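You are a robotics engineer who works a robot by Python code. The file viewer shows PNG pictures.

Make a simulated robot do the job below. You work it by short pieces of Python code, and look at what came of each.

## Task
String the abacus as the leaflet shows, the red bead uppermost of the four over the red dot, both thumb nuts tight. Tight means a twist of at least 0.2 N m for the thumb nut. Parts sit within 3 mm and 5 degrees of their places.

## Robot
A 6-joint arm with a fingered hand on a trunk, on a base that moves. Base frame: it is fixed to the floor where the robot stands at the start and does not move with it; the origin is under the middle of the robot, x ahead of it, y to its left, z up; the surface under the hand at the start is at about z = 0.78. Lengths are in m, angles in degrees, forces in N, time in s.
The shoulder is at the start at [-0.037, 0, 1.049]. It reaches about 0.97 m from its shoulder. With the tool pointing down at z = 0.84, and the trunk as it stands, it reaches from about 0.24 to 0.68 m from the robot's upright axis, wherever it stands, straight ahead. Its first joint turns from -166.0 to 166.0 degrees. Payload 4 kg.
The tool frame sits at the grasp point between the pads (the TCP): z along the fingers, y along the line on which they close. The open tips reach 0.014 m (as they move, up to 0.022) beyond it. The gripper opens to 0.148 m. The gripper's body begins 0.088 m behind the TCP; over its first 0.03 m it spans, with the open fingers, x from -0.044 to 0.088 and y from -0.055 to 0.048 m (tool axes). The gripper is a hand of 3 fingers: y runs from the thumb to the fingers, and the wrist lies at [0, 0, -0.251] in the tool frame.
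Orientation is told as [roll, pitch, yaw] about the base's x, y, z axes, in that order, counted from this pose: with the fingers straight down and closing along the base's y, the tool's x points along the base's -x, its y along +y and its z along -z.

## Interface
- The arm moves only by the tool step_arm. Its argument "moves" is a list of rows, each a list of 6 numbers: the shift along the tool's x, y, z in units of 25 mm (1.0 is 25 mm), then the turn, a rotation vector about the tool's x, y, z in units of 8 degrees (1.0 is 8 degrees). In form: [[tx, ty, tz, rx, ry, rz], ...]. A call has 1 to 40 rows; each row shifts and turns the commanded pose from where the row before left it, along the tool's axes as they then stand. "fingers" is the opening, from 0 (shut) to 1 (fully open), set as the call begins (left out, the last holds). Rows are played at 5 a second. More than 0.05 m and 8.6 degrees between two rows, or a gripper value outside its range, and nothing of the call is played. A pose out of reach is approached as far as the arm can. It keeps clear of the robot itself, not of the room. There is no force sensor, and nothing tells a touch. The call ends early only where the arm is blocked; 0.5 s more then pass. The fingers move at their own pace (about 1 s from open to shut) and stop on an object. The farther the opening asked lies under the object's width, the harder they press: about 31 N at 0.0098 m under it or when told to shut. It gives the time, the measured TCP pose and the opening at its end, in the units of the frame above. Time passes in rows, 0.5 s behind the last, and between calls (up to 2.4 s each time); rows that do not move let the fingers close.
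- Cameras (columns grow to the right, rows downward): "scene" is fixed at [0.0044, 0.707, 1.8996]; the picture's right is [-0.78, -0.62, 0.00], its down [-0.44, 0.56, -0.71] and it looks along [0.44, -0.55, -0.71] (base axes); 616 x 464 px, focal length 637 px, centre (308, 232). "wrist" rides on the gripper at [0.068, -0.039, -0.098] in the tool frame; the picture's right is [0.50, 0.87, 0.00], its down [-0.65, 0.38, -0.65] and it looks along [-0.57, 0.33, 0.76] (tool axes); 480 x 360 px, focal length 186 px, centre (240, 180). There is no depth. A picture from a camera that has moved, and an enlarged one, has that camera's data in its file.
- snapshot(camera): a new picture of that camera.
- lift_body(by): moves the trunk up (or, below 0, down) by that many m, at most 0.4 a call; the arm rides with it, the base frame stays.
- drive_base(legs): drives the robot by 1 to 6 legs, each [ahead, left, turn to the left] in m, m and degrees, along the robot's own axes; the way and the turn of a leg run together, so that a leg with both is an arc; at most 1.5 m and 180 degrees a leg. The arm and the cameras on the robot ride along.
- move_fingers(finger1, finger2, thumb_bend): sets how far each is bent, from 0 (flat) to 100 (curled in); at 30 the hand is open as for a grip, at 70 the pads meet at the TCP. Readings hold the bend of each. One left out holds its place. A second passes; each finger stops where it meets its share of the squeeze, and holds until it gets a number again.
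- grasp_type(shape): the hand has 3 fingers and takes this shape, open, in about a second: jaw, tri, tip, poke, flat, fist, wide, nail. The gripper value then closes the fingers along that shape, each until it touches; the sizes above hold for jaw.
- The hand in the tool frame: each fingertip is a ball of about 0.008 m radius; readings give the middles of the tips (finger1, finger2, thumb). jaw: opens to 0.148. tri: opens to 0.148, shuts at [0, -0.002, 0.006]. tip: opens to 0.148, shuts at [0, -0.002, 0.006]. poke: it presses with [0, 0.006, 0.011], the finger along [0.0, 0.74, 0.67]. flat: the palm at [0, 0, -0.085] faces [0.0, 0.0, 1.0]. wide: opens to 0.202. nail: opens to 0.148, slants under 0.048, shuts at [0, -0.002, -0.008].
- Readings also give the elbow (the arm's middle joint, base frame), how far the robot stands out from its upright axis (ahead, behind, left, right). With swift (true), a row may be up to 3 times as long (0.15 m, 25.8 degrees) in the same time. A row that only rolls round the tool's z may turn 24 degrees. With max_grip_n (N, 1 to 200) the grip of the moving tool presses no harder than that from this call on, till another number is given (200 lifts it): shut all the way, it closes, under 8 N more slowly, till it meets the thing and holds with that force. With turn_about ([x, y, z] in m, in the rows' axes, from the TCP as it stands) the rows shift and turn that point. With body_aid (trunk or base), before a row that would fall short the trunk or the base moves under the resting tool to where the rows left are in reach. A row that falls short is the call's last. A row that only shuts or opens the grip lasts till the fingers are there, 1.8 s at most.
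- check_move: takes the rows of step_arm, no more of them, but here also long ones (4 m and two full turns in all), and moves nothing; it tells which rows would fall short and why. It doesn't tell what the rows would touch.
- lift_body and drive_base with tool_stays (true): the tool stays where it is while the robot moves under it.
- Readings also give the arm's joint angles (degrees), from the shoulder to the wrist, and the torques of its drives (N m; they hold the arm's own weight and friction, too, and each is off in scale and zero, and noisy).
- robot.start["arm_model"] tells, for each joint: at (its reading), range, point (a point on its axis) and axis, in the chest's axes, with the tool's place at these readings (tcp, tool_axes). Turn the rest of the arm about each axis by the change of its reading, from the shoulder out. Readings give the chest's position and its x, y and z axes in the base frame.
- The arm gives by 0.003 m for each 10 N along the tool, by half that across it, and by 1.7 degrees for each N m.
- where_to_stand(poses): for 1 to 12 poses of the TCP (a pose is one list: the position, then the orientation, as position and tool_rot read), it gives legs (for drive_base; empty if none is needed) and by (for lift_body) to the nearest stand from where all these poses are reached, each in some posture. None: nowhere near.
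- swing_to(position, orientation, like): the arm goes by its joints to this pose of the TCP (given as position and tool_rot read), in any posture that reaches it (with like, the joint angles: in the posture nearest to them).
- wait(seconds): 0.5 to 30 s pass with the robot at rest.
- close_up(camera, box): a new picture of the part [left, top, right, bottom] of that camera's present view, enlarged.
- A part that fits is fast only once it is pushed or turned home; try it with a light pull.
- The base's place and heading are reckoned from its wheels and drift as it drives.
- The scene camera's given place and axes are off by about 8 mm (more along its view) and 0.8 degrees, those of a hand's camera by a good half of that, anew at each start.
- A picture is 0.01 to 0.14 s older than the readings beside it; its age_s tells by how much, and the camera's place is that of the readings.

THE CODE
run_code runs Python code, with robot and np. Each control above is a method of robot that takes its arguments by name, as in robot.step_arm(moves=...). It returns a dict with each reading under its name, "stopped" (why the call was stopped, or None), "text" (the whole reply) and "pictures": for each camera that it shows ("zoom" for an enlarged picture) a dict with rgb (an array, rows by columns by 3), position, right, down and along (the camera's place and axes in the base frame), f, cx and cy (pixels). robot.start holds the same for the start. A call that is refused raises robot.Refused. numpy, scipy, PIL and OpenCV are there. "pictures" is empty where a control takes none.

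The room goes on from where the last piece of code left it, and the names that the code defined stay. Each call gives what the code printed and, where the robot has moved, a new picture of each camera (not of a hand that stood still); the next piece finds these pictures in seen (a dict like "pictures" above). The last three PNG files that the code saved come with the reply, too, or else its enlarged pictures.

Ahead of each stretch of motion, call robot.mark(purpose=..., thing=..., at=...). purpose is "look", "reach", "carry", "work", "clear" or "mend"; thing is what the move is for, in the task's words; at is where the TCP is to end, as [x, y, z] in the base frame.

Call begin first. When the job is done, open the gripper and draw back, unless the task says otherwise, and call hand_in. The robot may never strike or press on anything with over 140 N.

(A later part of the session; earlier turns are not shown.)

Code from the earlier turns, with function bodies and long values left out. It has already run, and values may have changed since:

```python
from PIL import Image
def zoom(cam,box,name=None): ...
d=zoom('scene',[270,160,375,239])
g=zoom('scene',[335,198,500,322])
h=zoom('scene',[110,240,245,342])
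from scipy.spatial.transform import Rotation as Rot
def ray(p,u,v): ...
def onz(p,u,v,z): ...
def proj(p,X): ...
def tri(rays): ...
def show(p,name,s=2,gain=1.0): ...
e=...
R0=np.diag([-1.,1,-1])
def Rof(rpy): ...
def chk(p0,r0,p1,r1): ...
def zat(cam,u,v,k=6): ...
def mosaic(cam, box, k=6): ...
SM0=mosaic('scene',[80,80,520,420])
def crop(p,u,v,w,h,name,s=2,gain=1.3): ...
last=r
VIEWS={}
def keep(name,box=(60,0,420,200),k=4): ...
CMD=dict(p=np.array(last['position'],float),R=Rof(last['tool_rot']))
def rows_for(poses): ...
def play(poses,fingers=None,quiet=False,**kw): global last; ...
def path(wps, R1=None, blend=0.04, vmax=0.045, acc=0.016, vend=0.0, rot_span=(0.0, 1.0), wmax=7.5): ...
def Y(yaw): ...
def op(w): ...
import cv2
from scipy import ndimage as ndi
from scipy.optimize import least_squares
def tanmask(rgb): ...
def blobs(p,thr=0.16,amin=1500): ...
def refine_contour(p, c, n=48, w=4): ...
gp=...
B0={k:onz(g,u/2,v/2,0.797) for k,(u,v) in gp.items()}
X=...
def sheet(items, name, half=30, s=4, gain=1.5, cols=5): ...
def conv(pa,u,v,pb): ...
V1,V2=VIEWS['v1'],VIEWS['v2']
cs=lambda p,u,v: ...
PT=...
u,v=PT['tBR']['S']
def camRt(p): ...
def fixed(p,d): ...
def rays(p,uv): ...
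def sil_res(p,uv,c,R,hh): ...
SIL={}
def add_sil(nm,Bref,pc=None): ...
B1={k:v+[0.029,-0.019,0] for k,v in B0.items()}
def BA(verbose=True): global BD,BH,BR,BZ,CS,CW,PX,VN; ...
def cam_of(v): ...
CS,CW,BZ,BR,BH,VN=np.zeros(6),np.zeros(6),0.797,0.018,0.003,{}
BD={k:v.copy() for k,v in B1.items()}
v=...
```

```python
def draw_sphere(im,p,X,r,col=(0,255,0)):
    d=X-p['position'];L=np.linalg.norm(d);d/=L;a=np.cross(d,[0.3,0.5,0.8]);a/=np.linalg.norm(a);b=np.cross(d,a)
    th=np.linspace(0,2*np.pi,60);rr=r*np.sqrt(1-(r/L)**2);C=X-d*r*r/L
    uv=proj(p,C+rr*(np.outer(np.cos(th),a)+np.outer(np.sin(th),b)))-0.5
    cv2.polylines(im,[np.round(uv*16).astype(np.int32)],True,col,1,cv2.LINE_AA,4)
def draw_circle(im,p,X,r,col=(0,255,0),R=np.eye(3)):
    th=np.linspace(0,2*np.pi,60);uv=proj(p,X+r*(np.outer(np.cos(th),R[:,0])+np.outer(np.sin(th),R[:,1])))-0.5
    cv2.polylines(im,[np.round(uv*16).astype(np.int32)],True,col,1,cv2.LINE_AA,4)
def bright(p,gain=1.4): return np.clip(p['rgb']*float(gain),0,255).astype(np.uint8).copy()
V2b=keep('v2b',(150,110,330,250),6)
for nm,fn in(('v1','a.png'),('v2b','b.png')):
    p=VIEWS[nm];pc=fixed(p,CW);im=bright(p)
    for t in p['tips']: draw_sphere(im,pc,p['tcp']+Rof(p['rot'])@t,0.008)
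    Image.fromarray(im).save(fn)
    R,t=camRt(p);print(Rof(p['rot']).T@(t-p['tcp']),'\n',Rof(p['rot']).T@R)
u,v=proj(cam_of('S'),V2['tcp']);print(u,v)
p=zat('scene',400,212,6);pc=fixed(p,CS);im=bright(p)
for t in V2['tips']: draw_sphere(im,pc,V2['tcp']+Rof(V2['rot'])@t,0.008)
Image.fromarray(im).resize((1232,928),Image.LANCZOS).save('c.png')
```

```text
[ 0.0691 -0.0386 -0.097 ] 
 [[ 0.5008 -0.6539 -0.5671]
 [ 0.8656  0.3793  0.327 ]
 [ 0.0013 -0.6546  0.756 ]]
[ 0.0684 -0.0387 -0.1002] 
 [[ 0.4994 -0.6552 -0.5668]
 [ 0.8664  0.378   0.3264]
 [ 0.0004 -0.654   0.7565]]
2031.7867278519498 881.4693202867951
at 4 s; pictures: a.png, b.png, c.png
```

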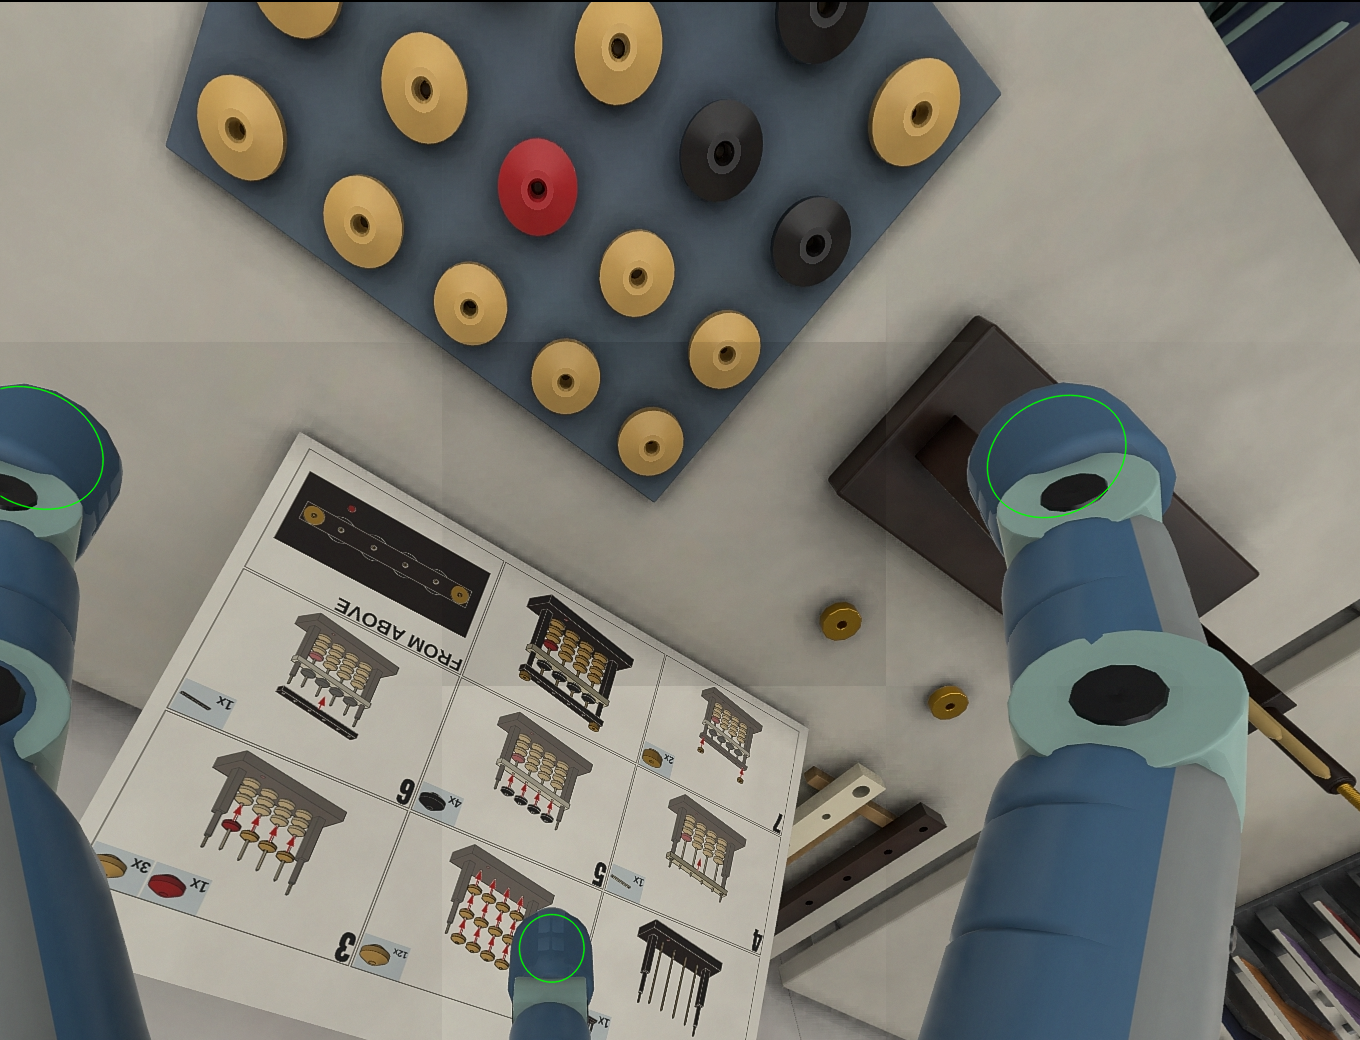

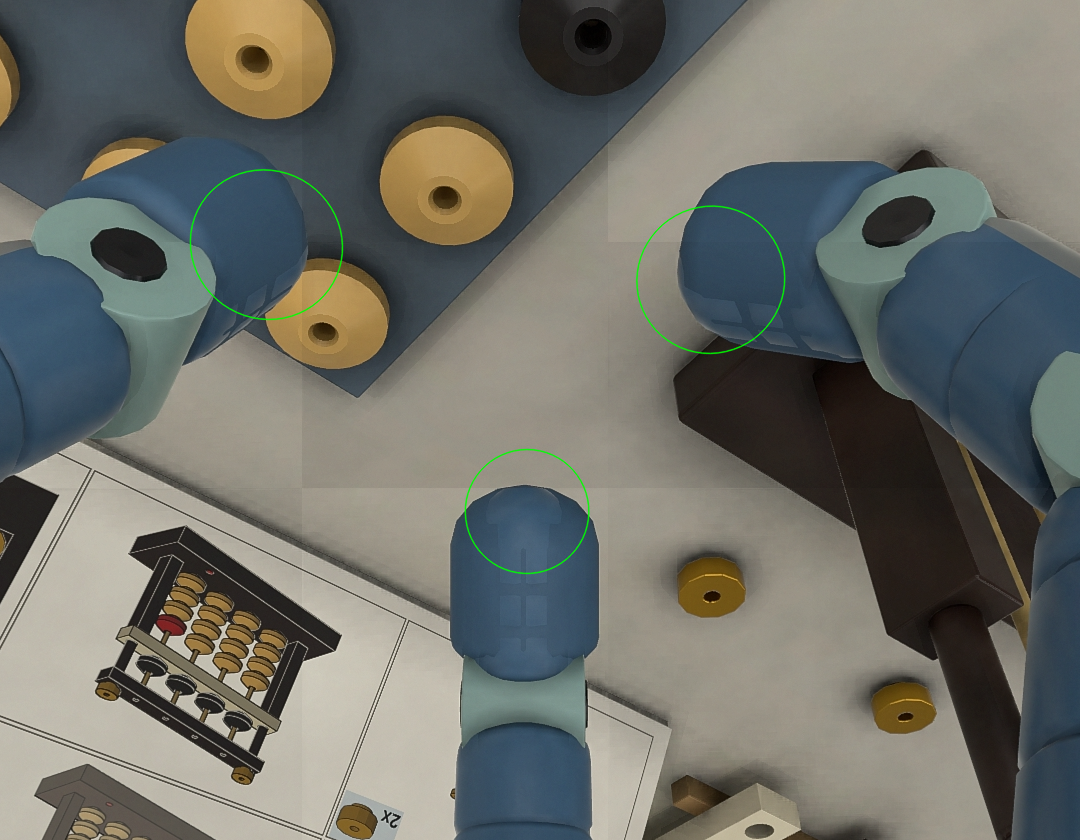

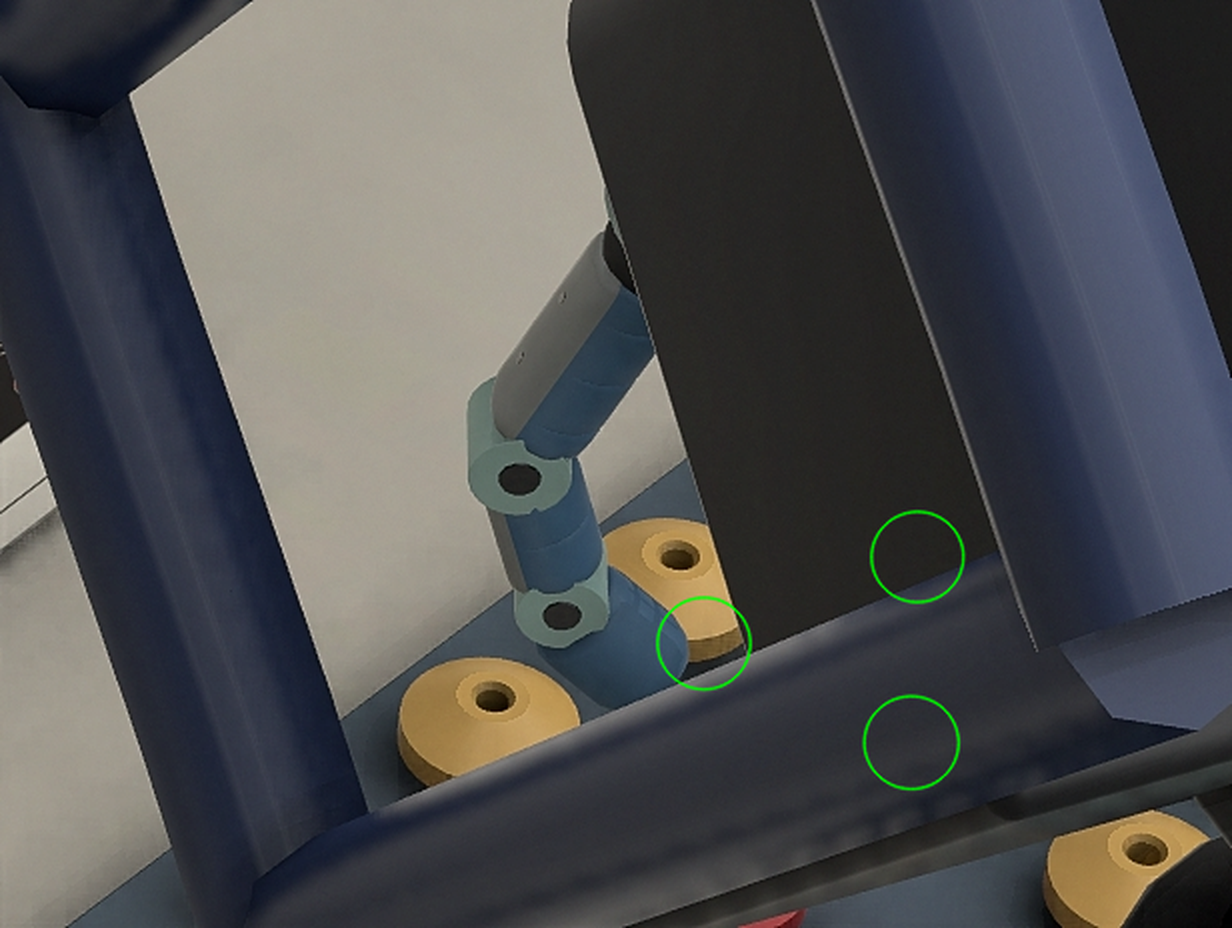

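```python
r=robot.snapshot(camera='wrist'); print(r['text']); print({k:v for k,v in r['pictures']['wrist'].items() if k!='rgb'})
print({k:v for k,v in V2.items() if k!='rgb'})
print({k:v for k,v in last['pictures']['wrist'].items() if k!='rgb'})
def rectify(pc,O,ex,ey,xr,yr,res=0.0001):
    xs=np.arange(xr[0],xr[1],res)+res/2;ys=np.arange(yr[0],yr[1],res)+res/2
    X=O+xs[None,:,None]*ex+ys[:,None,None]*ey;uv=proj(pc,X)-0.5
    return cv2.remap(pc['rgb'],uv[...,0].astype(np.float32),uv[...,1].astype(np.float32),cv2.INTER_CUBIC)
def grid(im,xr,yr,res,step=0.01,gain=1.4):
    im=np.clip(im*float(gain),0,255).astype(np.uint8).copy()
    for x in np.arange(np.ceil(xr[0]/step)*step,xr[1],step):
        u=int(round((x-xr[0])/res));im[::4,min(u,im.shape[1]-1)]=(255,255,0);cv2.putText(im,'%d'%round(x*1000),(u+2,12),0,.4,(255,255,0),1)
    for y in np.arange(np.ceil(yr[0]/step)*step,yr[1],step):
        v=int(round((y-yr[0])/res));im[min(v,im.shape[0]-1),::4]=(255,255,0);cv2.putText(im,'%d'%round(y*1000),(2,v-2),0,.4,(255,255,0),1)
    return im
# tool pose implied by the picture's nominal camera pose
MT=np.array([0.0684,-0.0390,-0.0980]);MR=np.array([[0.5,-0.6545,-0.567],[0.866,0.378,0.3273],[0,-0.6546,0.756]]);U,_,Vt=np.linalg.svd(MR);MR=U@Vt
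def tool_of(p):
    R,t=camRt(p);Rt=R@MR.T;return t-Rt@MT,Rt
tp,tR=tool_of(V2);print(tp,V2['tcp'])
er=tR@np.array([-0.866,0.5,0]);en=np.cross(er,tR[:,2])
pc=cam_of('v2');pc2=fixed(V2b,CW+VN['v2'])
o,dd=ray(pc2,525,600);X=o+dd*0.15;print('finger 2 lateral offset from tool axis',(X-tp)@en, 'cam lateral',(o-tp)@en)
ps=fixed(zat('scene',400,212,6),CS)
print('scene cam side',(ps['position']-tp)@en)
O=tp+en*((X-tp)@en)
Image.fromarray(grid(rectify(ps,O,er,tR[:,2],(-0.01,0.08),(-0.09,0.03),0.000125),(-0.01,0.08),(-0.09,0.03),0.000125)).save('a.png')
```

```text
taken
{'position': array([ 0.3648, -0.2305,  1.0775]), 'right': array([-0.5701,  0.8215, -0.0015]), 'down': array([0.6179, 0.4301, 0.6581]), 'along': array([ 0.5413,  0.3743, -0.7529]), 'f': 186.0, 'cx': 240.0, 'cy': 180.0, 'age_s': 0.087}
{'position': array([ 0.3648, -0.2305,  1.0775]), 'right': array([-0.5701,  0.8215, -0.0015]), 'down': array([0.6179, 0.4301, 0.6581]), 'along': array([ 0.5413,  0.3743, -0.7529]), 'f': 744.0, 'cx': 800, 'cy': 720, 'age_s': 0.087, 'cam': 'wrist', 'tcp': array([ 0.4302, -0.186 ,  0.9777]), 'rot': array([ 0.1, -0.3,  4.8]), 'tips': array([[ 0.0204,  0.0115,  0.0034],
       [-0.0202,  0.0114,  0.0025],
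       [-0.0005, -0.0321,  0.0046]])}
Traceback (most recent call last):
  File "code15", line 4, in <module>
    print({k:v for k,v in last['pictures']['wrist'].items() if k!='rgb'})
                          ~~~~~~~~~~~~~~~~^^^^^^^^^
KeyError: 'wrist'
at 4 s; pictures: none, as the robot has not moved
```

```python
print(r.keys(), last['pictures'].keys())
def rectify(pc,O,ex,ey,xr,yr,res=0.0001):
    xs=np.arange(xr[0],xr[1],res)+res/2;ys=np.arange(yr[0],yr[1],res)+res/2
    X=O+xs[None,:,None]*ex+ys[:,None,None]*ey;uv=proj(pc,X)-0.5
    return cv2.remap(pc['rgb'],uv[...,0].astype(np.float32),uv[...,1].astype(np.float32),cv2.INTER_CUBIC)
def grid(im,xr,yr,res,step=0.01,gain=1.4):
    im=np.clip(im*float(gain),0,255).astype(np.uint8).copy()
    for x in np.arange(np.ceil(xr[0]/step)*step,xr[1],step):
        u=int(round((x-xr[0])/res));im[::4,min(u,im.shape[1]-1)]=(255,255,0);cv2.putText(im,'%d'%round(x*1000),(u+2,12),0,.4,(255,255,0),1)
    for y in np.arange(np.ceil(yr[0]/step)*step,yr[1],step):
        v=int(round((y-yr[0])/res));im[min(v,im.shape[0]-1),::4]=(255,255,0);cv2.putText(im,'%d'%round(y*1000),(2,v-2),0,.4,(255,255,0),1)
    return im
MT=np.array([0.0684,-0.0390,-0.0980]);MR=np.array([[0.5,-0.6545,-0.567],[0.866,0.378,0.3273],[0,-0.6546,0.756]]);U,_,Vt=np.linalg.svd(MR);MR=U@Vt
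def tool_of(p):
    R,t=camRt(p);Rt=R@MR.T;return t-Rt@MT,Rt
for q in (robot.start['pictures']['wrist'],V1,V2): 
    tp,tR=tool_of(q);print(tp,Rot.from_matrix(tR@R0.T).as_euler('xyz',degrees=True),q.get('tcp'),q.get('rot'))
er=tR@np.array([-0.866,0.5,0]);en=np.cross(er,tR[:,2])
pc=cam_of('v2');pc2=fixed(V2b,CW+VN['v2'])
o,dd=ray(pc2,525,600);X=o+dd*0.15;print('finger 2 lateral offset from tool axis',(X-tp)@en, 'cam lateral',(o-tp)@en)
ps=fixed(zat('scene',400,212,6),CS)
print('scene cam side',(ps['position']-tp)@en)
O=tp+en*((X-tp)@en)
Image.fromarray(grid(rectify(ps,O,er,tR[:,2],(-0.01,0.08),(-0.09,0.03),0.000125),(-0.01,0.08),(-0.09,0.03),0.000125)).save('a.png')
```

```text
dict_keys(['stopped', 'text', 'taken', 'pictures']) dict_keys([])
[ 0.3411 -0.294   1.1284] [-0.0629  0.0615  0.0849] None None
[ 0.5241 -0.2551  1.1266] [-0.061   0.0683  0.15  ] [ 0.5248 -0.2555  1.1276] [0.  0.1 0.1]
[ 0.4302 -0.1858  0.9799] [ 0.0592 -0.2702  4.76  ] [ 0.4302 -0.186   0.9777] [ 0.1 -0.3  4.8]
finger 2 lateral offset from tool axis -0.0007971314580948463 cam lateral 0.0016033317184782636
scene cam side 0.9685604712425572
at 4 s; pictures: a.png
```

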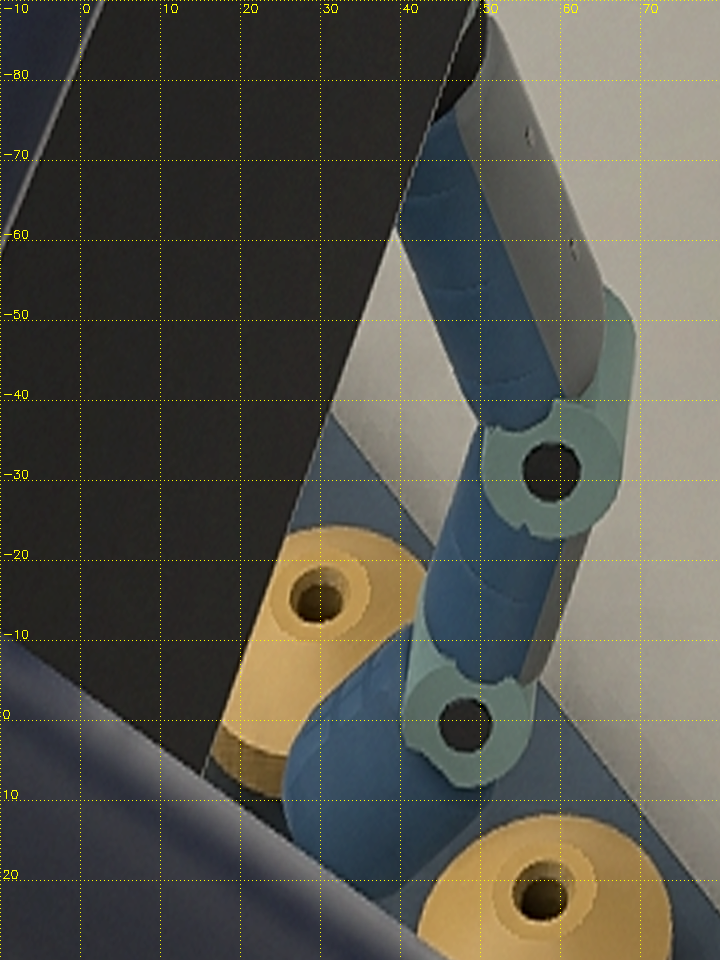

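```python
r=robot.check_move(moves=[[0,0,0,0,0,0]]);print(r['text'],r.keys())
for k,v in r.items():
    if 'fingertips' in k: print((np.array(v)-tp)@tR)
p=keep('v2c',(50,110,400,330),4);show(p,'a.png',1,1.3)
```

```text
every row is in reach
fingertips at the last pose, as now bent (base frame): [[0.409, -0.175, 0.976], [0.447, -0.172, 0.976], [0.432, -0.217, 0.975]] dict_keys(['stopped', 'text', 'every row is in reach', 'fingertips at the last pose, as now bent (base frame)', 'pictures'])
[[ 0.0202  0.0125  0.0038]
 [-0.0179  0.0124  0.004 ]
 [ 0.0008 -0.0312  0.0048]]
at 4 s; pictures: scene, wrist, a.png
```

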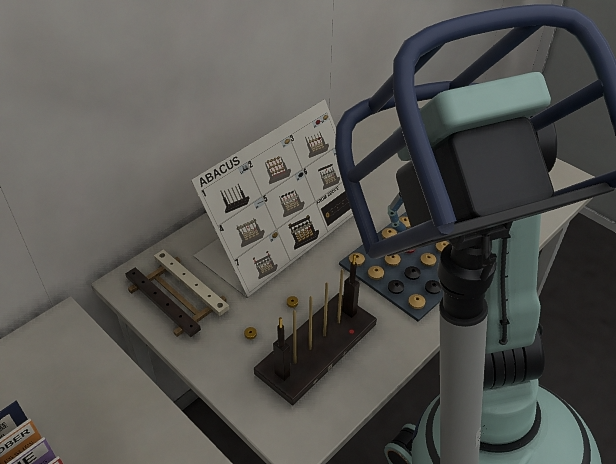

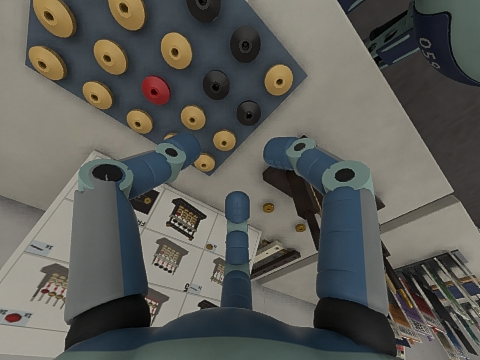

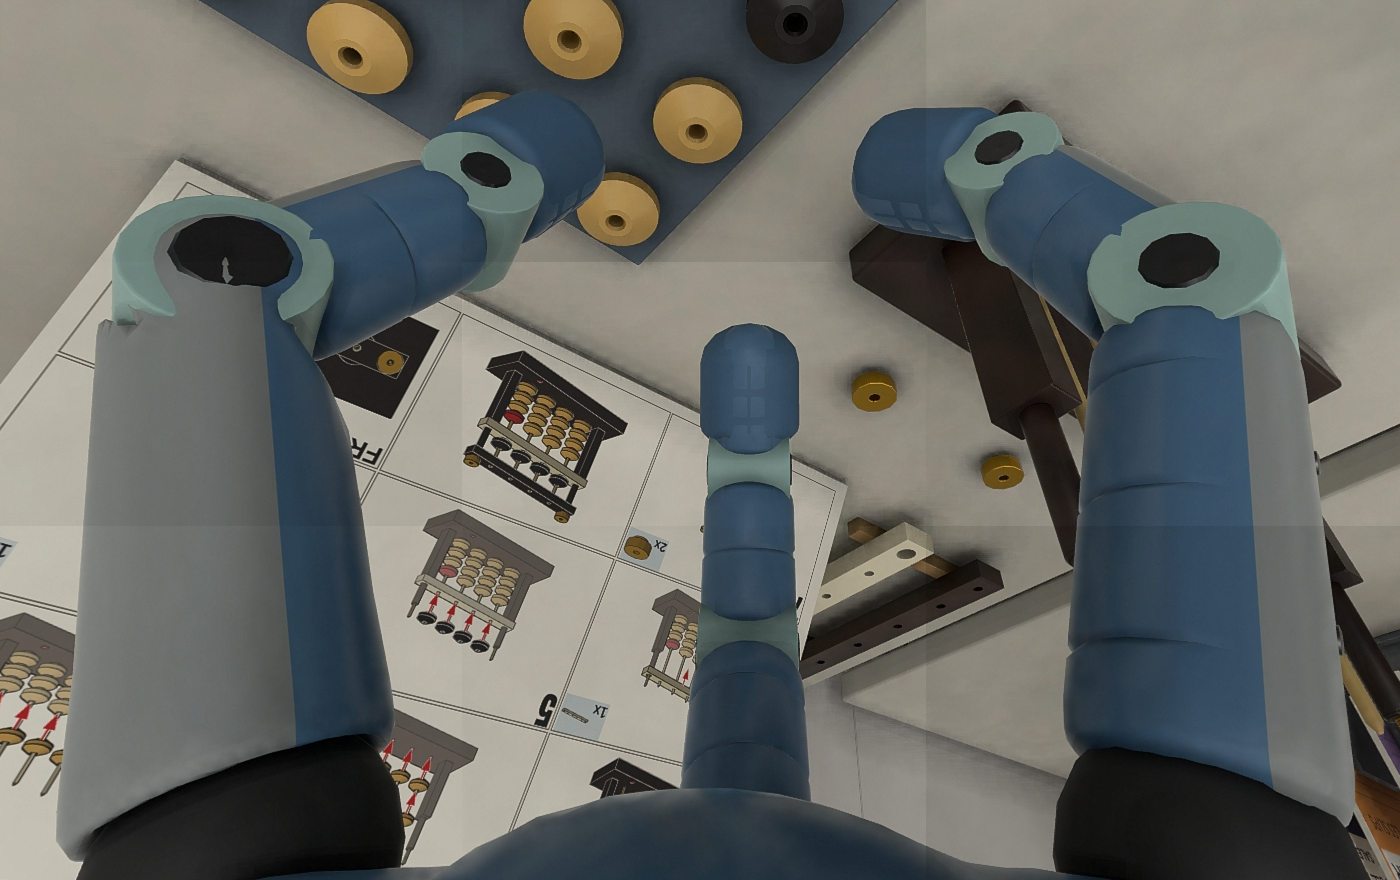

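```python
V2c=VIEWS['v2c']
def darkcen(p,u,v,rad=30,thr=None):
    u0,v0=int(u-rad),int(v-rad);g_=p['rgb'][v0:v0+2*rad,u0:u0+2*rad].astype(float).mean(2)
    g_=cv2.GaussianBlur(g_,(0,0),0.6);lo=np.median(g_[rad-2:rad+3,rad-2:rad+3])
    if thr is None: thr=lo+0.5*(np.percentile(g_,75)-lo)
    lab,n=ndi.label(g_<thr);m=ndi.binary_fill_holes(lab==lab[rad,rad]);yy,xx=np.nonzero(m)
    return np.array([xx.mean()+u0+.5,yy.mean()+v0+.5]),m.sum()
pins={'f1d':darkcen(V2c,999,147,32,45)[0],'f1p':darkcen(V2c,1178,260,50,45)[0],'thd':darkcen(V2c,485,169,32,45)[0],'thp':np.array([230,250.])}
ps0=zat('scene',400,212,6);pins['f2d']=darkcen(ps0,281,308,16,40)[0];pins['f2p']=darkcen(ps0,260,240,16,40)[0];print(pins)
E={'f1':np.array([.866,.5,0]),'f2':np.array([-.866,.5,0]),'th':np.array([0,-1.,0])}
def toolcam(pc,dl):  # camera in my tool frame, shifted by dl
    q=dict(pc);q.update(position=tR.T@(pc['position']-tp)+dl,right=tR.T@pc['right'],down=tR.T@pc['down'],along=tR.T@pc['along']);return q
pw=fixed(V2c,CW);psc=fixed(ps0,CS)
# scene expressed relative to the wrist camera of this view (remove the view's own noise)
def pin_rz(c,uv,e,w):
    n=np.cross(e,[0,0,1.]);o,d=ray(c,*uv);sg=np.sign(o@n);X=o+d*(sg*w-o@n)/(d@n);return np.array([X@e,X[2]])
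def allpins(dl):
    cw,c_s=toolcam(pw,dl),toolcam(psc,dl)
    def wid(ul,ur,v,rz):
        P=E['f2']*rz[0]+[0,0,rz[1]];dep=(P-cw['position'])@cw['along'];n=np.cross(E['f2'],[0,0,1.])
        Xs=[cw['position']+dep*(cw['along']+cw['right']*(u-cw['cx'])/cw['f']+cw['down']*(v-cw['cy'])/cw['f']) for u in(ul,ur)]
        return abs((Xs[0]-Xs[1])@n)/2,(Xs[0]+Xs[1])@n/2
    wd,ld=wid(706.5,792,468,(0.048,-0.008));wp,lp=wid(697.5,800,636,(0.059,-0.04))
    o={k:pin_rz(c_s if k[:2]=='f2' else cw,uv,E[k[:2]],wd if k[2]=='d' else wp) for k,uv in pins.items()}
    return o,wd,wp,ld,lp
def rs(x):
    o,wd,wp,ld,lp=allpins(np.r_[x,0]);return np.r_[o['f1d']-o['f2d'],o['f1p']-o['f2p'],ld*2,lp*2]*1000
s_=least_squares(rs,[0,0],x_scale=.001);print(s_.x,s_.fun);print(allpins(np.r_[s_.x,0]))
DL=np.r_[s_.x,0];cw=toolcam(pw,DL);print('camera in tool',cw['position'])
ims=[grid(rectify(c,np.zeros(3),E[k],np.array([0,0,1.]),(0.0,0.07),(-0.05,0.03),0.000125),(0.0,0.07),(-0.05,0.03),0.000125) for c,k in((cw,'f1'),(cw,'th'),(toolcam(psc,DL),'f2'))]
Image.fromarray(np.hstack(ims)).save('a.png')
```

```text
{'f1d': array([998.0619, 147.5182]), 'f1p': array([1178.2258,  260.3129]), 'thd': array([486.334 , 169.6792]), 'thp': array([230., 250.]), 'f2d': array([281.0637, 308.1225]), 'f2p': array([259.9104, 239.5   ])}
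[ 0.0033 -0.0008] [-0.2837  0.143  -0.0253  0.3816  0.0346  0.4997]
({'f1d': array([ 0.0457, -0.0074]), 'f1p': array([ 0.0567, -0.0393]), 'thd': array([ 0.0446, -0.0123]), 'thp': array([ 0.0618, -0.041 ]), 'f2d': array([ 0.046 , -0.0076]), 'f2p': array([ 0.0567, -0.0397])}, np.float64(0.008827589233801024), np.float64(0.009410991083286817), np.float64(1.7276871884931916e-05), np.float64(0.00024986816829163333))
camera in tool [ 0.0739 -0.0396 -0.0971]
at 4 s; pictures: a.png
```

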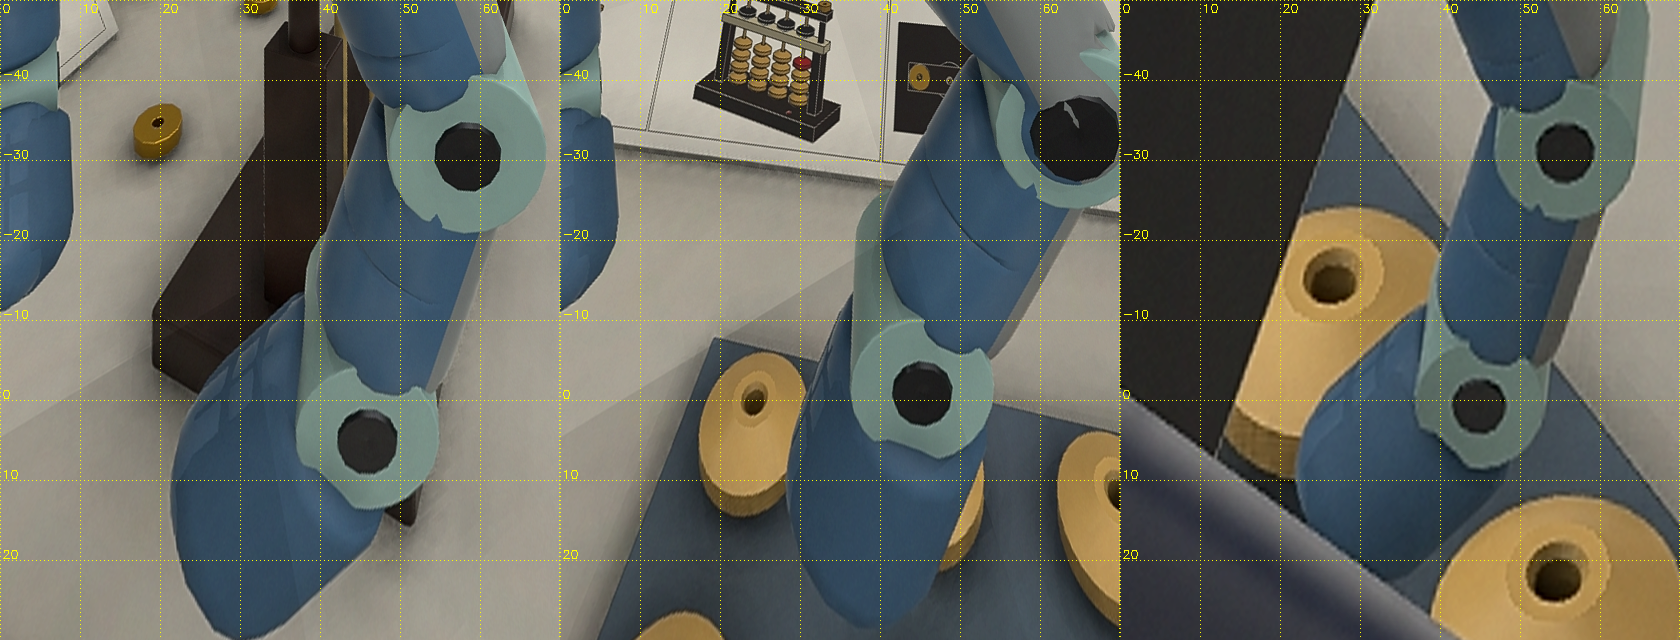

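```python
# fold the offset into the wrist calibration and refit with a tight prior on the camera's place
CWT=CW[:3]+MR.T@DL;print(CWT)
cwb=toolcam(fixed(V2b,CW),DL)
def blue_contour(p,seed,box):
    x=cv2.GaussianBlur(p['rgb'].astype(np.float32),(0,0),0.8);m=(x[...,2]-x[...,0])/(x[...,2]+x[...,0]+20)>0.08
    lab,n=ndi.label(m);m=ndi.binary_fill_holes(lab==lab[seed[1],seed[0]])
    c=max(cv2.findContours(m.astype(np.uint8),cv2.RETR_EXTERNAL,cv2.CHAIN_APPROX_NONE)[0],key=len)[:,0,:]+.5
    return c[(c[:,0]>box[0])&(c[:,1]>box[1])&(c[:,0]<box[2])&(c[:,1]<box[3])][::5]
c1=blue_contour(V2b,(750,230),(650,140,840,380));c2=blue_contour(V2b,(525,560),(430,470,620,620))
cth=np.array([(150,150),(175,140),(195,137),(220,139),(245,147),(265,158),(285,177),(300,203),(307,235),(307,255),(297,273),(270,302),(240,327)],float)
def tip_pts(e,x):
    r0,z0,th,a,c,b=x;ax=-np.sin(th)*e+np.cos(th)*np.array([0,0,1.]);n=np.cross(e,[0,0,1.]);m=np.cross(n,ax)
    ph=np.linspace(0,2*np.pi,48,endpoint=False);t=np.linspace(0,np.pi/2,12)
    prof=[(a,-0.014)]+[(b+(a-b)*np.cos(q),c*np.sin(q)) for q in t]
    return np.concatenate([e*r0+[0,0,z0]+ax*l+rr*(np.outer(np.cos(ph),n)+np.outer(np.sin(ph),m)) for rr,l in prof])
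from scipy.spatial import ConvexHull
def hull_res(c,X,uv):
    H=ConvexHull(proj(c,X));return (uv@H.equations[:,:2].T+H.equations[:,2]).max(1)
def rs(x): return np.r_[hull_res(cwb,tip_pts(E['f1'],x[:6]),c1),hull_res(cwb,tip_pts(E['f2'],x[:6]),c2),hull_res(cwb,tip_pts(E['th'],np.r_[x[6:9],x[3:6]]),cth),
   1e3*(np.hypot(x[0]-.0458,x[1]+.0075)-np.hypot(x[6]-.0446,x[7]+.0123))*3,(np.arctan2(.0446-x[6],x[7]+.0123)-x[8])*30]
s_=least_squares(rs,[.032,.006,.8,.0093,.007,.002,.037,.005,.4],x_scale=[.001,.001,.1,.001,.001,.001,.001,.001,.1],loss='soft_l1');x=s_.x;print(x,np.degrees(x[[2,8]]),s_.fun.std())
for k,xx in(('f1',x[:6]),('th',np.r_[x[6:9],x[3:6]])):
    X=tip_pts(E[k],xx);r_=X@E[k];print(k,'innermost r,z',r_.min(),X[r_.argmin(),2],'lowest z,r',X[:,2].max(),r_[X[:,2].argmax()])
```

```text
[ 0.0022 -0.0044 -0.0027]
[0.0317 0.0094 0.8315 0.0102 0.0082 0.0007 0.0388 0.0094 0.3592] [47.6431 20.5789] 22.543431986405068
f1 innermost r,z 0.02237682559871075 0.0072646149259973985 lowest z,r 0.01886937467081045 0.0329574149279693
th innermost r,z 0.028811448136301397 0.008118413090712841 lowest z,r 0.01802400722473422 0.040494549902445685
at 4 s; pictures: none, as the robot has not moved
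```

```python
import inspect
CWP=CWT.copy()
def BA(verbose=True,sdv=(.0004,.001)):
    global CS,CW,BD,BZ,BR,BH,PX,VN
    bk=sorted({k for _,k in SIL});pk=list(PT);vk=[v for v in VIEWS if v!='S' and (any(v==n for n,_ in SIL) or any(v in o for o in PT.values()))]
    P0=[tri([ray(cam_of(v),*uv) for v,uv in PT[k].items()])[0] for k in pk]
    x0=np.r_[CS,CW,BZ,BR,BH,0.0,np.ravel([BD[k][:2] for k in bk]),np.ravel(P0),np.zeros(6*len(vk))]
    def un(x):
        n=16;bd=x[n:n+2*len(bk)].reshape(-1,2);n+=2*len(bk);px=x[n:n+3*len(pk)].reshape(-1,3);n+=3*len(pk)
        return dict(zip(bk,bd)),dict(zip(pk,px)),dict(zip(vk,x[n:].reshape(-1,6)))
    def res(x,det=False):
        bd,px,vn=un(x);cams={'S':fixed(SM0,x[:6])}
        for v in vk: cams[v]=fixed(VIEWS[v],x[6:12]+vn[v])
        r1=[(sil_res(cams[v],uv,np.r_[bd[k],x[12]],x[13],x[14])-x[15]) for (v,k),uv in SIL.items()]
        r2=[proj(cams[v],px[k])-uv for k in pk for v,uv in PT[k].items()]
        if det: return r1,r2
        pr=[x[:3]/.008,x[3:6]/.012,MR@(x[6:9]-CWP)/[.001,.001,.0002],x[9:12]/.007,[x[15]/.5]]+[vn[v]/np.r_[[sdv[0]]*3,[sdv[1]]*3] for v in vk]
        return np.concatenate([np.concatenate(r1)/0.8,np.concatenate(r2)/0.7]+pr)
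    s=least_squares(res,x0,x_scale=0.001,loss='soft_l1',f_scale=2.0);x=s.x
    bd,PX,VN=un(x);CS,CW,BZ,BR,BH=x[:6],x[6:12],x[12],x[13],x[14]
    for k in bk: BD[k]=np.r_[bd[k],BZ]
    r1,r2=res(x,True);sd=np.sqrt(np.diag(np.linalg.pinv(s.jac.T@s.jac)))
    if verbose:
        print('sil rms',np.concatenate(r1).std(),'pt rms',np.concatenate(r2).std(),'bias',x[15])
        print('CS',CS,'\nCW',CW,'sd',sd[6:12],'shift from prior (tool)',MR@(x[6:9]-CWP));print('bead z,R,hh',x[12:15],sd[12:15]);print({v:np.round(n*1000,1) for v,n in VN.items()})
        print([(k,v,np.round(r,1)) for (k,v),r in zip([(k,v) for k in pk for v in PT[k]],r2) if np.abs(r).max()>1.5])
BA();print(BD[0,0])
def now():
    p=robot.snapshot(camera='wrist')['pictures']['wrist'];t,R=tool_of(p)
    return t,R,p
def report():
    t,R,p=now();print('tool',t,'err mm',np.round((t-CMD['p'])*1000,1),'deg',np.round(Rot.from_matrix(R@CMD['R'].T).as_rotvec(degrees=True),2));return t,R
G=np.array([0,-0.0040,0.0085])   # bead's middle in the tool frame at the grip
Rp=Y(-96);tgt=BD[0,0]-Rp@G
robot.mark(purpose='reach',thing='first tan bead',at=list(map(float,tgt)))
play(path([tgt+[0,0,0.07],tgt+[0,0,0.03]],Rp,rot_span=(0,0.9)))
report();print(last['joint angles'])
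p=keep('v3',(40,0,440,260),4);show(p,'a.png',1,1.3)
```

```text
sil rms 0.32750104538801367 pt rms 0.3146672515384675 bias -0.09860530583779076
CS [-0.0009 -0.0063  0.0023  0.0087 -0.0052 -0.0184] 
CW [ 0.0023 -0.0045 -0.0027  0.0012 -0.0036 -0.0006] sd [0.001  0.0008 0.0007 0.0016 0.0029 0.003 ] shift from prior (tool) [0.0001 0.     0.    ]
bead z,R,hh [0.7983 0.0183 0.0034] [0.0012 0.0001 0.    ]
{'v1': array([ 0.1,  0. , -0.1, -0.9,  0. ,  1.1]), 'v2': array([-0.1, -0. ,  0.1,  0.9, -0.1, -1.2])}
[('tFL', 'S', array([1.8, 0.4]))]
[ 0.3828 -0.1539  0.7983]
t 9.7 rows 28 pos [0.3874, -0.1528, 0.8364] [0.2, 0.1, -95.8] err mm [ 0.6  1.5 -0.4] [ 0.08 -0.21  0.2 ] open 0.0469 stopped None
tool [ 0.3865 -0.1535  0.8374] err mm [-0.3  0.8  0.6] deg [ 0.14 -0.13  0.15]
[40.2, 9.3, 0.0, 141.5, 18.2, 22.3, -50.8]
at 10 s; pictures: scene, wrist, a.png
```

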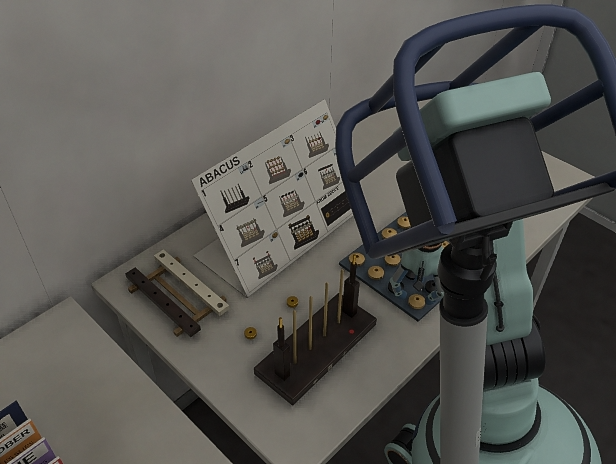

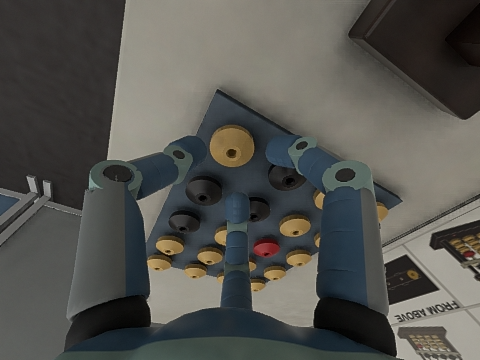

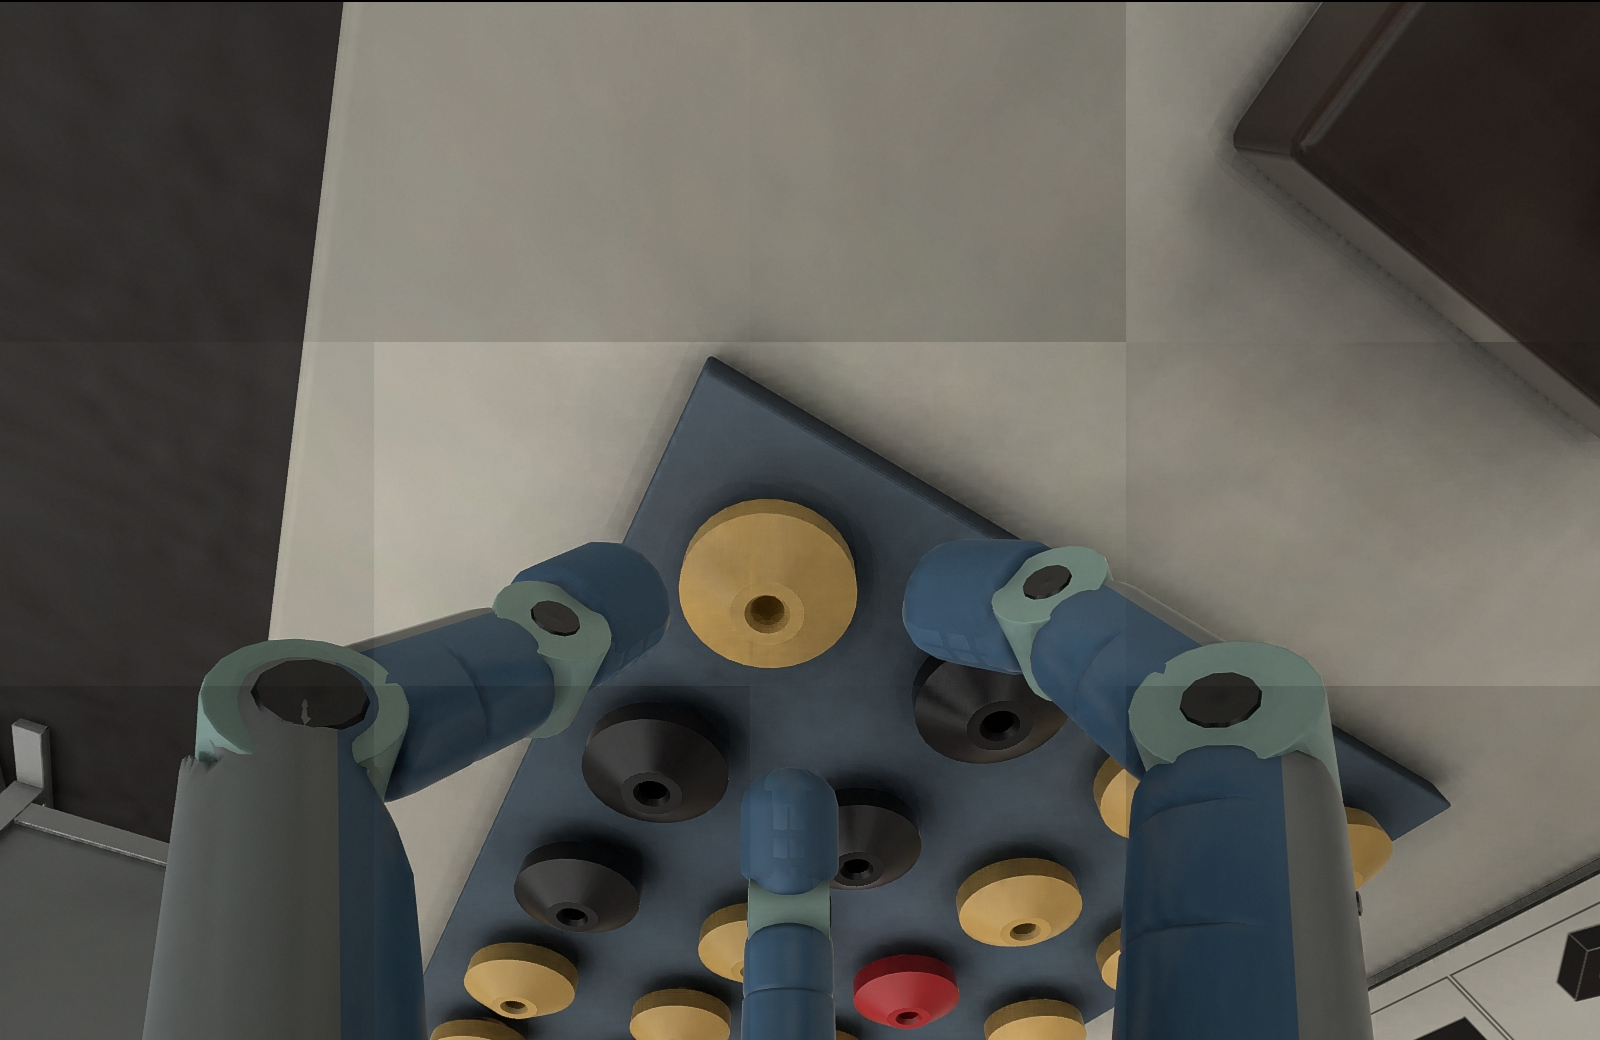

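```python
print(last['bend'],last['fingertips'],last['opening'])
V3=VIEWS['v3'];pc=cam_of('v3')
for b in blobs(V3):
    X=onz(pc,*b['cen'],BZ);k=min(BD,key=lambda k:np.linalg.norm(BD[k][:2]-X[:2]));print(k,np.round((X-BD[k])*1000,1),b['area'],b['edge'],round(b['fill'],3),round(b['hull'],3))
    if k==(0,0): SIL['v3',k]=refine_contour(V3,b['c'],64)
    if k in[(2,1),(2,2),(0,3)]:
        uv=refine_contour(V3,b['c'],40);SIL['v3',k]=uv[uv[:,1]<b['cen'][1]+12]
BA();print(BD[0,0],BD[3,4],PX['tFL'])
Image.fromarray(bright(zat('scene',420,285,6))).resize((1232,928),Image.LANCZOS).save('a.png')
```

```text
[57.0, 57.0, 57.0] [[0.0283, 0.0153, 0.0058], [-0.0284, 0.0154, 0.006], [0.0001, -0.0317, 0.0063]] 0.0469
(0, 0) [-1.8  2.1  0. ] 24052 False 1.011 1.006
(2, 0) [-11.9  -8.1   0. ] 2307 False 0.973 1.074
(3, 0) [ 5.7 11.1  0. ] 2410 False 0.863 1.036
(2, 1) [-2.5  2.2  0. ] 8957 False 1.016 1.009
(1, 2) [-10.9  -1.    0. ] 2957 False 0.934 1.046
(0, 3) [-1.8  1.7  0. ] 6975 False 1.017 1.013
(2, 2) [-2.3  2.1  0. ] 6415 False 1.02 1.013
(1, 3) [-3.1  5.3  0. ] 4621 True 0.979 1.01
(3, 2) [-6.2  7.9  0. ] 3587 True 0.95 1.011
(0, 4) [-4.5 17.3  0. ] 1646 True 0.92 1.022
sil rms 0.31991123747781086 pt rms 0.3211101783119087 bias -0.22734576563780934
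CS [-0.0005 -0.0063 -0.0005  0.0081 -0.0061 -0.0193] 
CW [ 0.0027 -0.0044 -0.0026  0.0006 -0.0013 -0.0013] sd [0.0005 0.0004 0.0003 0.001  0.0024 0.0027] shift from prior (tool) [0.0002 0.0005 0.    ]
bead z,R,hh [0.7979 0.0184 0.0034] [0.0007 0.0001 0.    ]
{'v1': array([ 0. ,  0. , -0.1, -0.9, -0.4,  1.3]), 'v2': array([ 0. , -0.1,  0.1,  1.1, -0.4, -1.1]), 'v3': array([ 0. ,  0.1, -0. , -0.1,  0.9, -0.2])}
[('tFL', 'S', array([1.9, 0.5]))]
[ 0.3825 -0.1529  0.7979] [ 0.5373 -0.4096  0.7979] [ 0.3562 -0.1207  0.7871]
at 10 s; pictures: a.png
```

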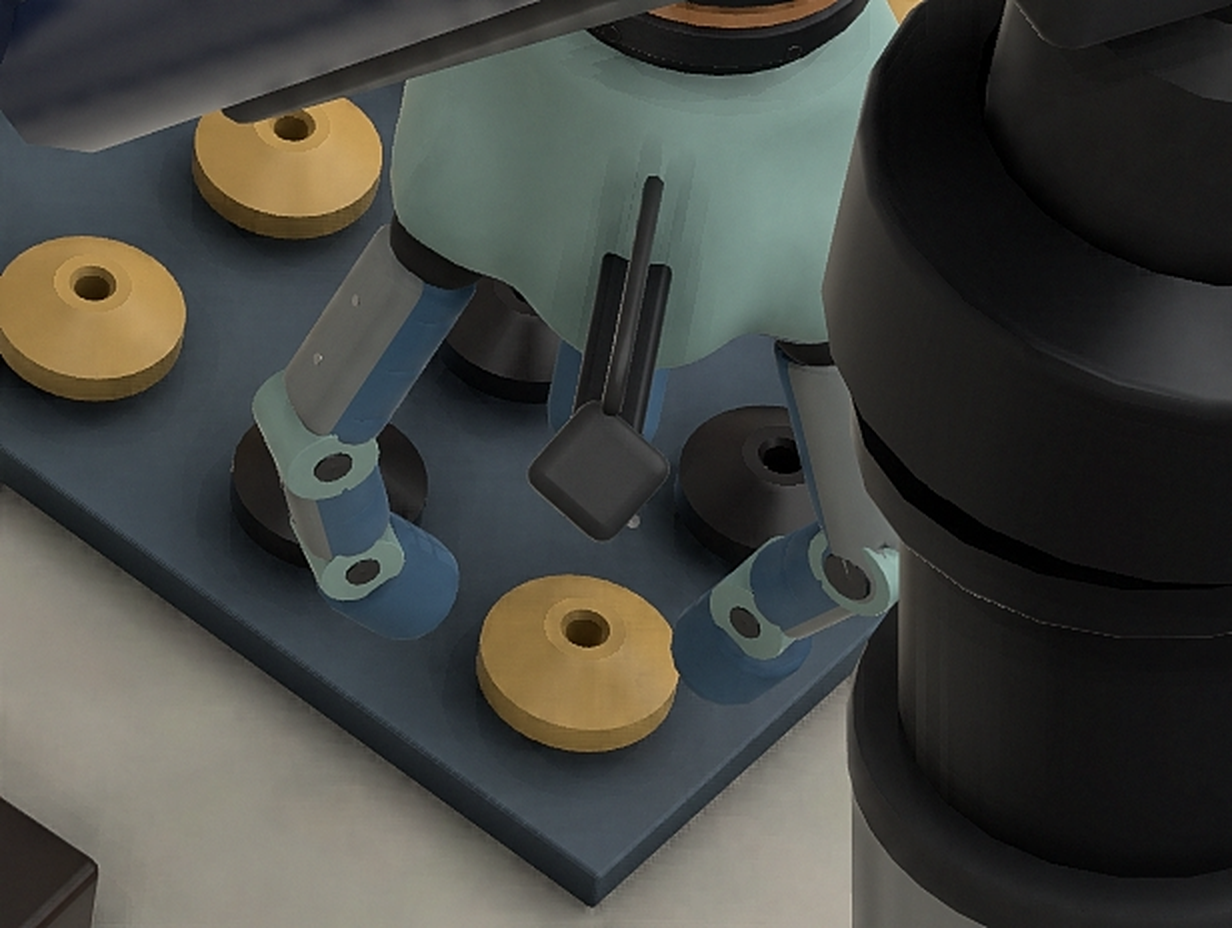

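```python
def tcam(p):  # calibrated wrist camera in the tool frame
    R=MR@Rot.from_rotvec(CW[3:6]).as_matrix();q=dict(p);q.update(position=MT+MR@CW[:3],right=R[:,0],down=R[:,1],along=R[:,2]);return q
TIPX=x.copy()
def finger_state(p):
    c=tcam(p);out={}
    return c
c=tcam(V3)
for k,uv in dict(f1d=darkcen(V3,1047,581,32,50)[0],f1p=darkcen(V3,1220,699,50,50)[0],thd=darkcen(V3,555,617,32,50)[0],thp=(310,694)).items(): print(k,uv,pin_rz(c,uv,E[k[:2]],0.0088 if k[2]=='d' else .0094))
ims=[grid(rectify(c,np.zeros(3),E[k],np.array([0,0,1.]),(0.0,0.07),(-0.05,0.03),0.000125),(0.0,0.07),(-0.05,0.03),0.000125) for k in('f1','th','f2')]
Image.fromarray(np.hstack(ims)).save('a.png')
t,R=tool_of(V3);print('bead in tool',R.T@(BD[0,0]-t))
```

```text
f1d [1047.0649  582.2317] [ 0.0476 -0.0077]
f1p [1220.7868  700.5618] [ 0.0573 -0.0398]
thd [555.6292 618.5536] [ 0.0402 -0.0112]
thp (310, 694) [ 0.0582 -0.0395]
bead in tool [ 0.     -0.0041  0.0395]
at 10 s; pictures: a.png
```

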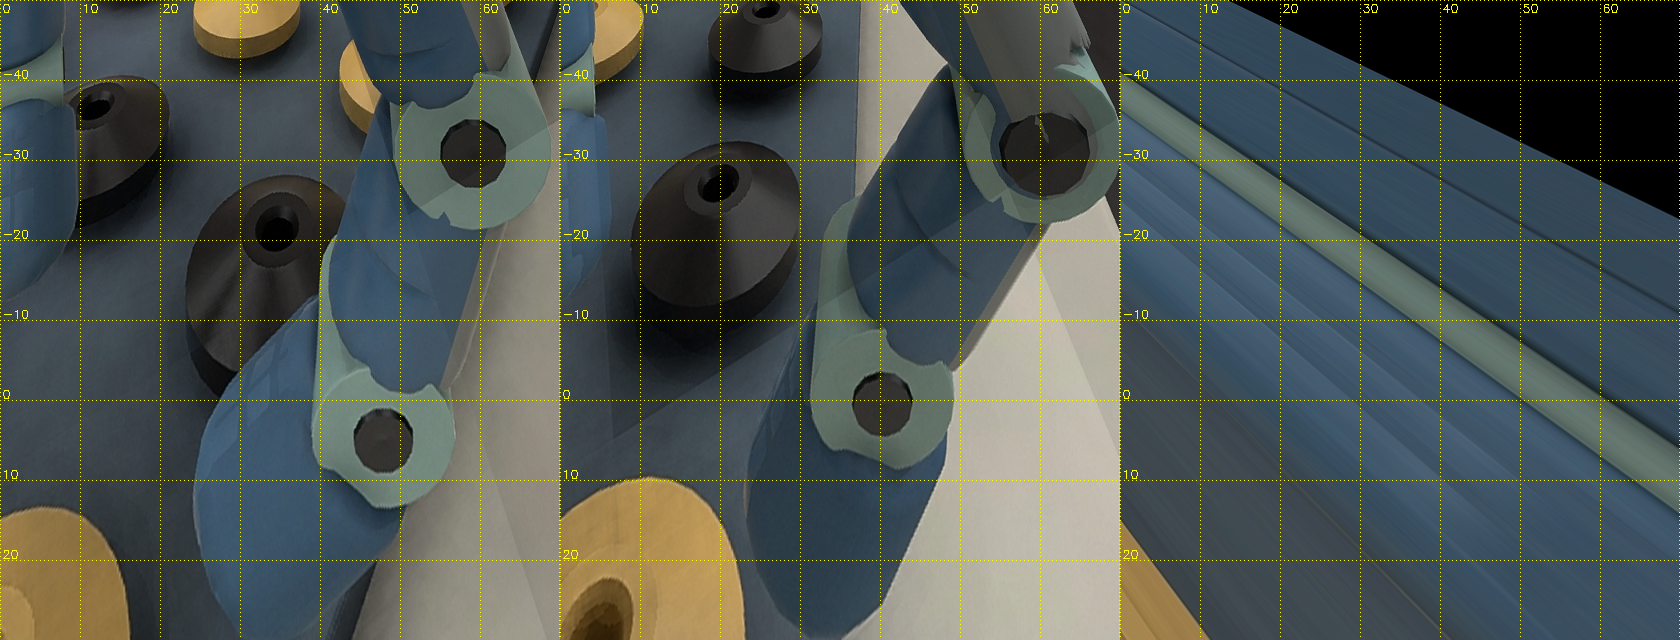

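```python
G=np.array([0,0,0.009])
t,R,_=now();off=t-CMD['p']
tgt=BD[0,0]-Rp@G
play(path([tgt-off+[0,0,0.015],tgt-off],acc=0.012))
t,R=report();print('bead in tool',R.T@(BD[0,0]-t))
def hold(n=1): return [(CMD['p'].copy(),CMD['R'].copy())]*n
def beadpic(k=6): 
    p=mosaic('wrist',[190,125,290,215],k);return p
p0=beadpic()
play(hold(),fingers=0,max_grip_n=10);print(last['bend'],last['fingertips'])
p1=beadpic();Image.fromarray(np.hstack([bright(p0),bright(p1)])).save('a.png')
```

```text
t 10.7 rows 4 pos [0.3829, -0.1544, 0.8043] [0.2, 0.1, -95.8] err mm [ 0.1 -0.7 -2. ] [ 0.08 -0.21  0.2 ] open 0.0469 stopped None
tool [ 0.3837 -0.1525  0.8058] err mm [ 1.   1.3 -0.6] deg [ 0.18 -0.19  0.23]
bead in tool [-0.0006 -0.0013  0.0079]
t 12.0 rows 1 pos [0.3827, -0.1543, 0.8045] [0.2, 0.1, -95.8] err mm [-0.1 -0.6 -1.8] [ 0.08 -0.21  0.2 ] open 0.0316 stopped None
[62.0, 62.0, 61.0] [[0.0196, 0.0112, 0.0056], [-0.0207, 0.0112, 0.007], [0.0001, -0.0236, 0.0062]]
at 12 s; pictures: scene, wrist, a.png
```

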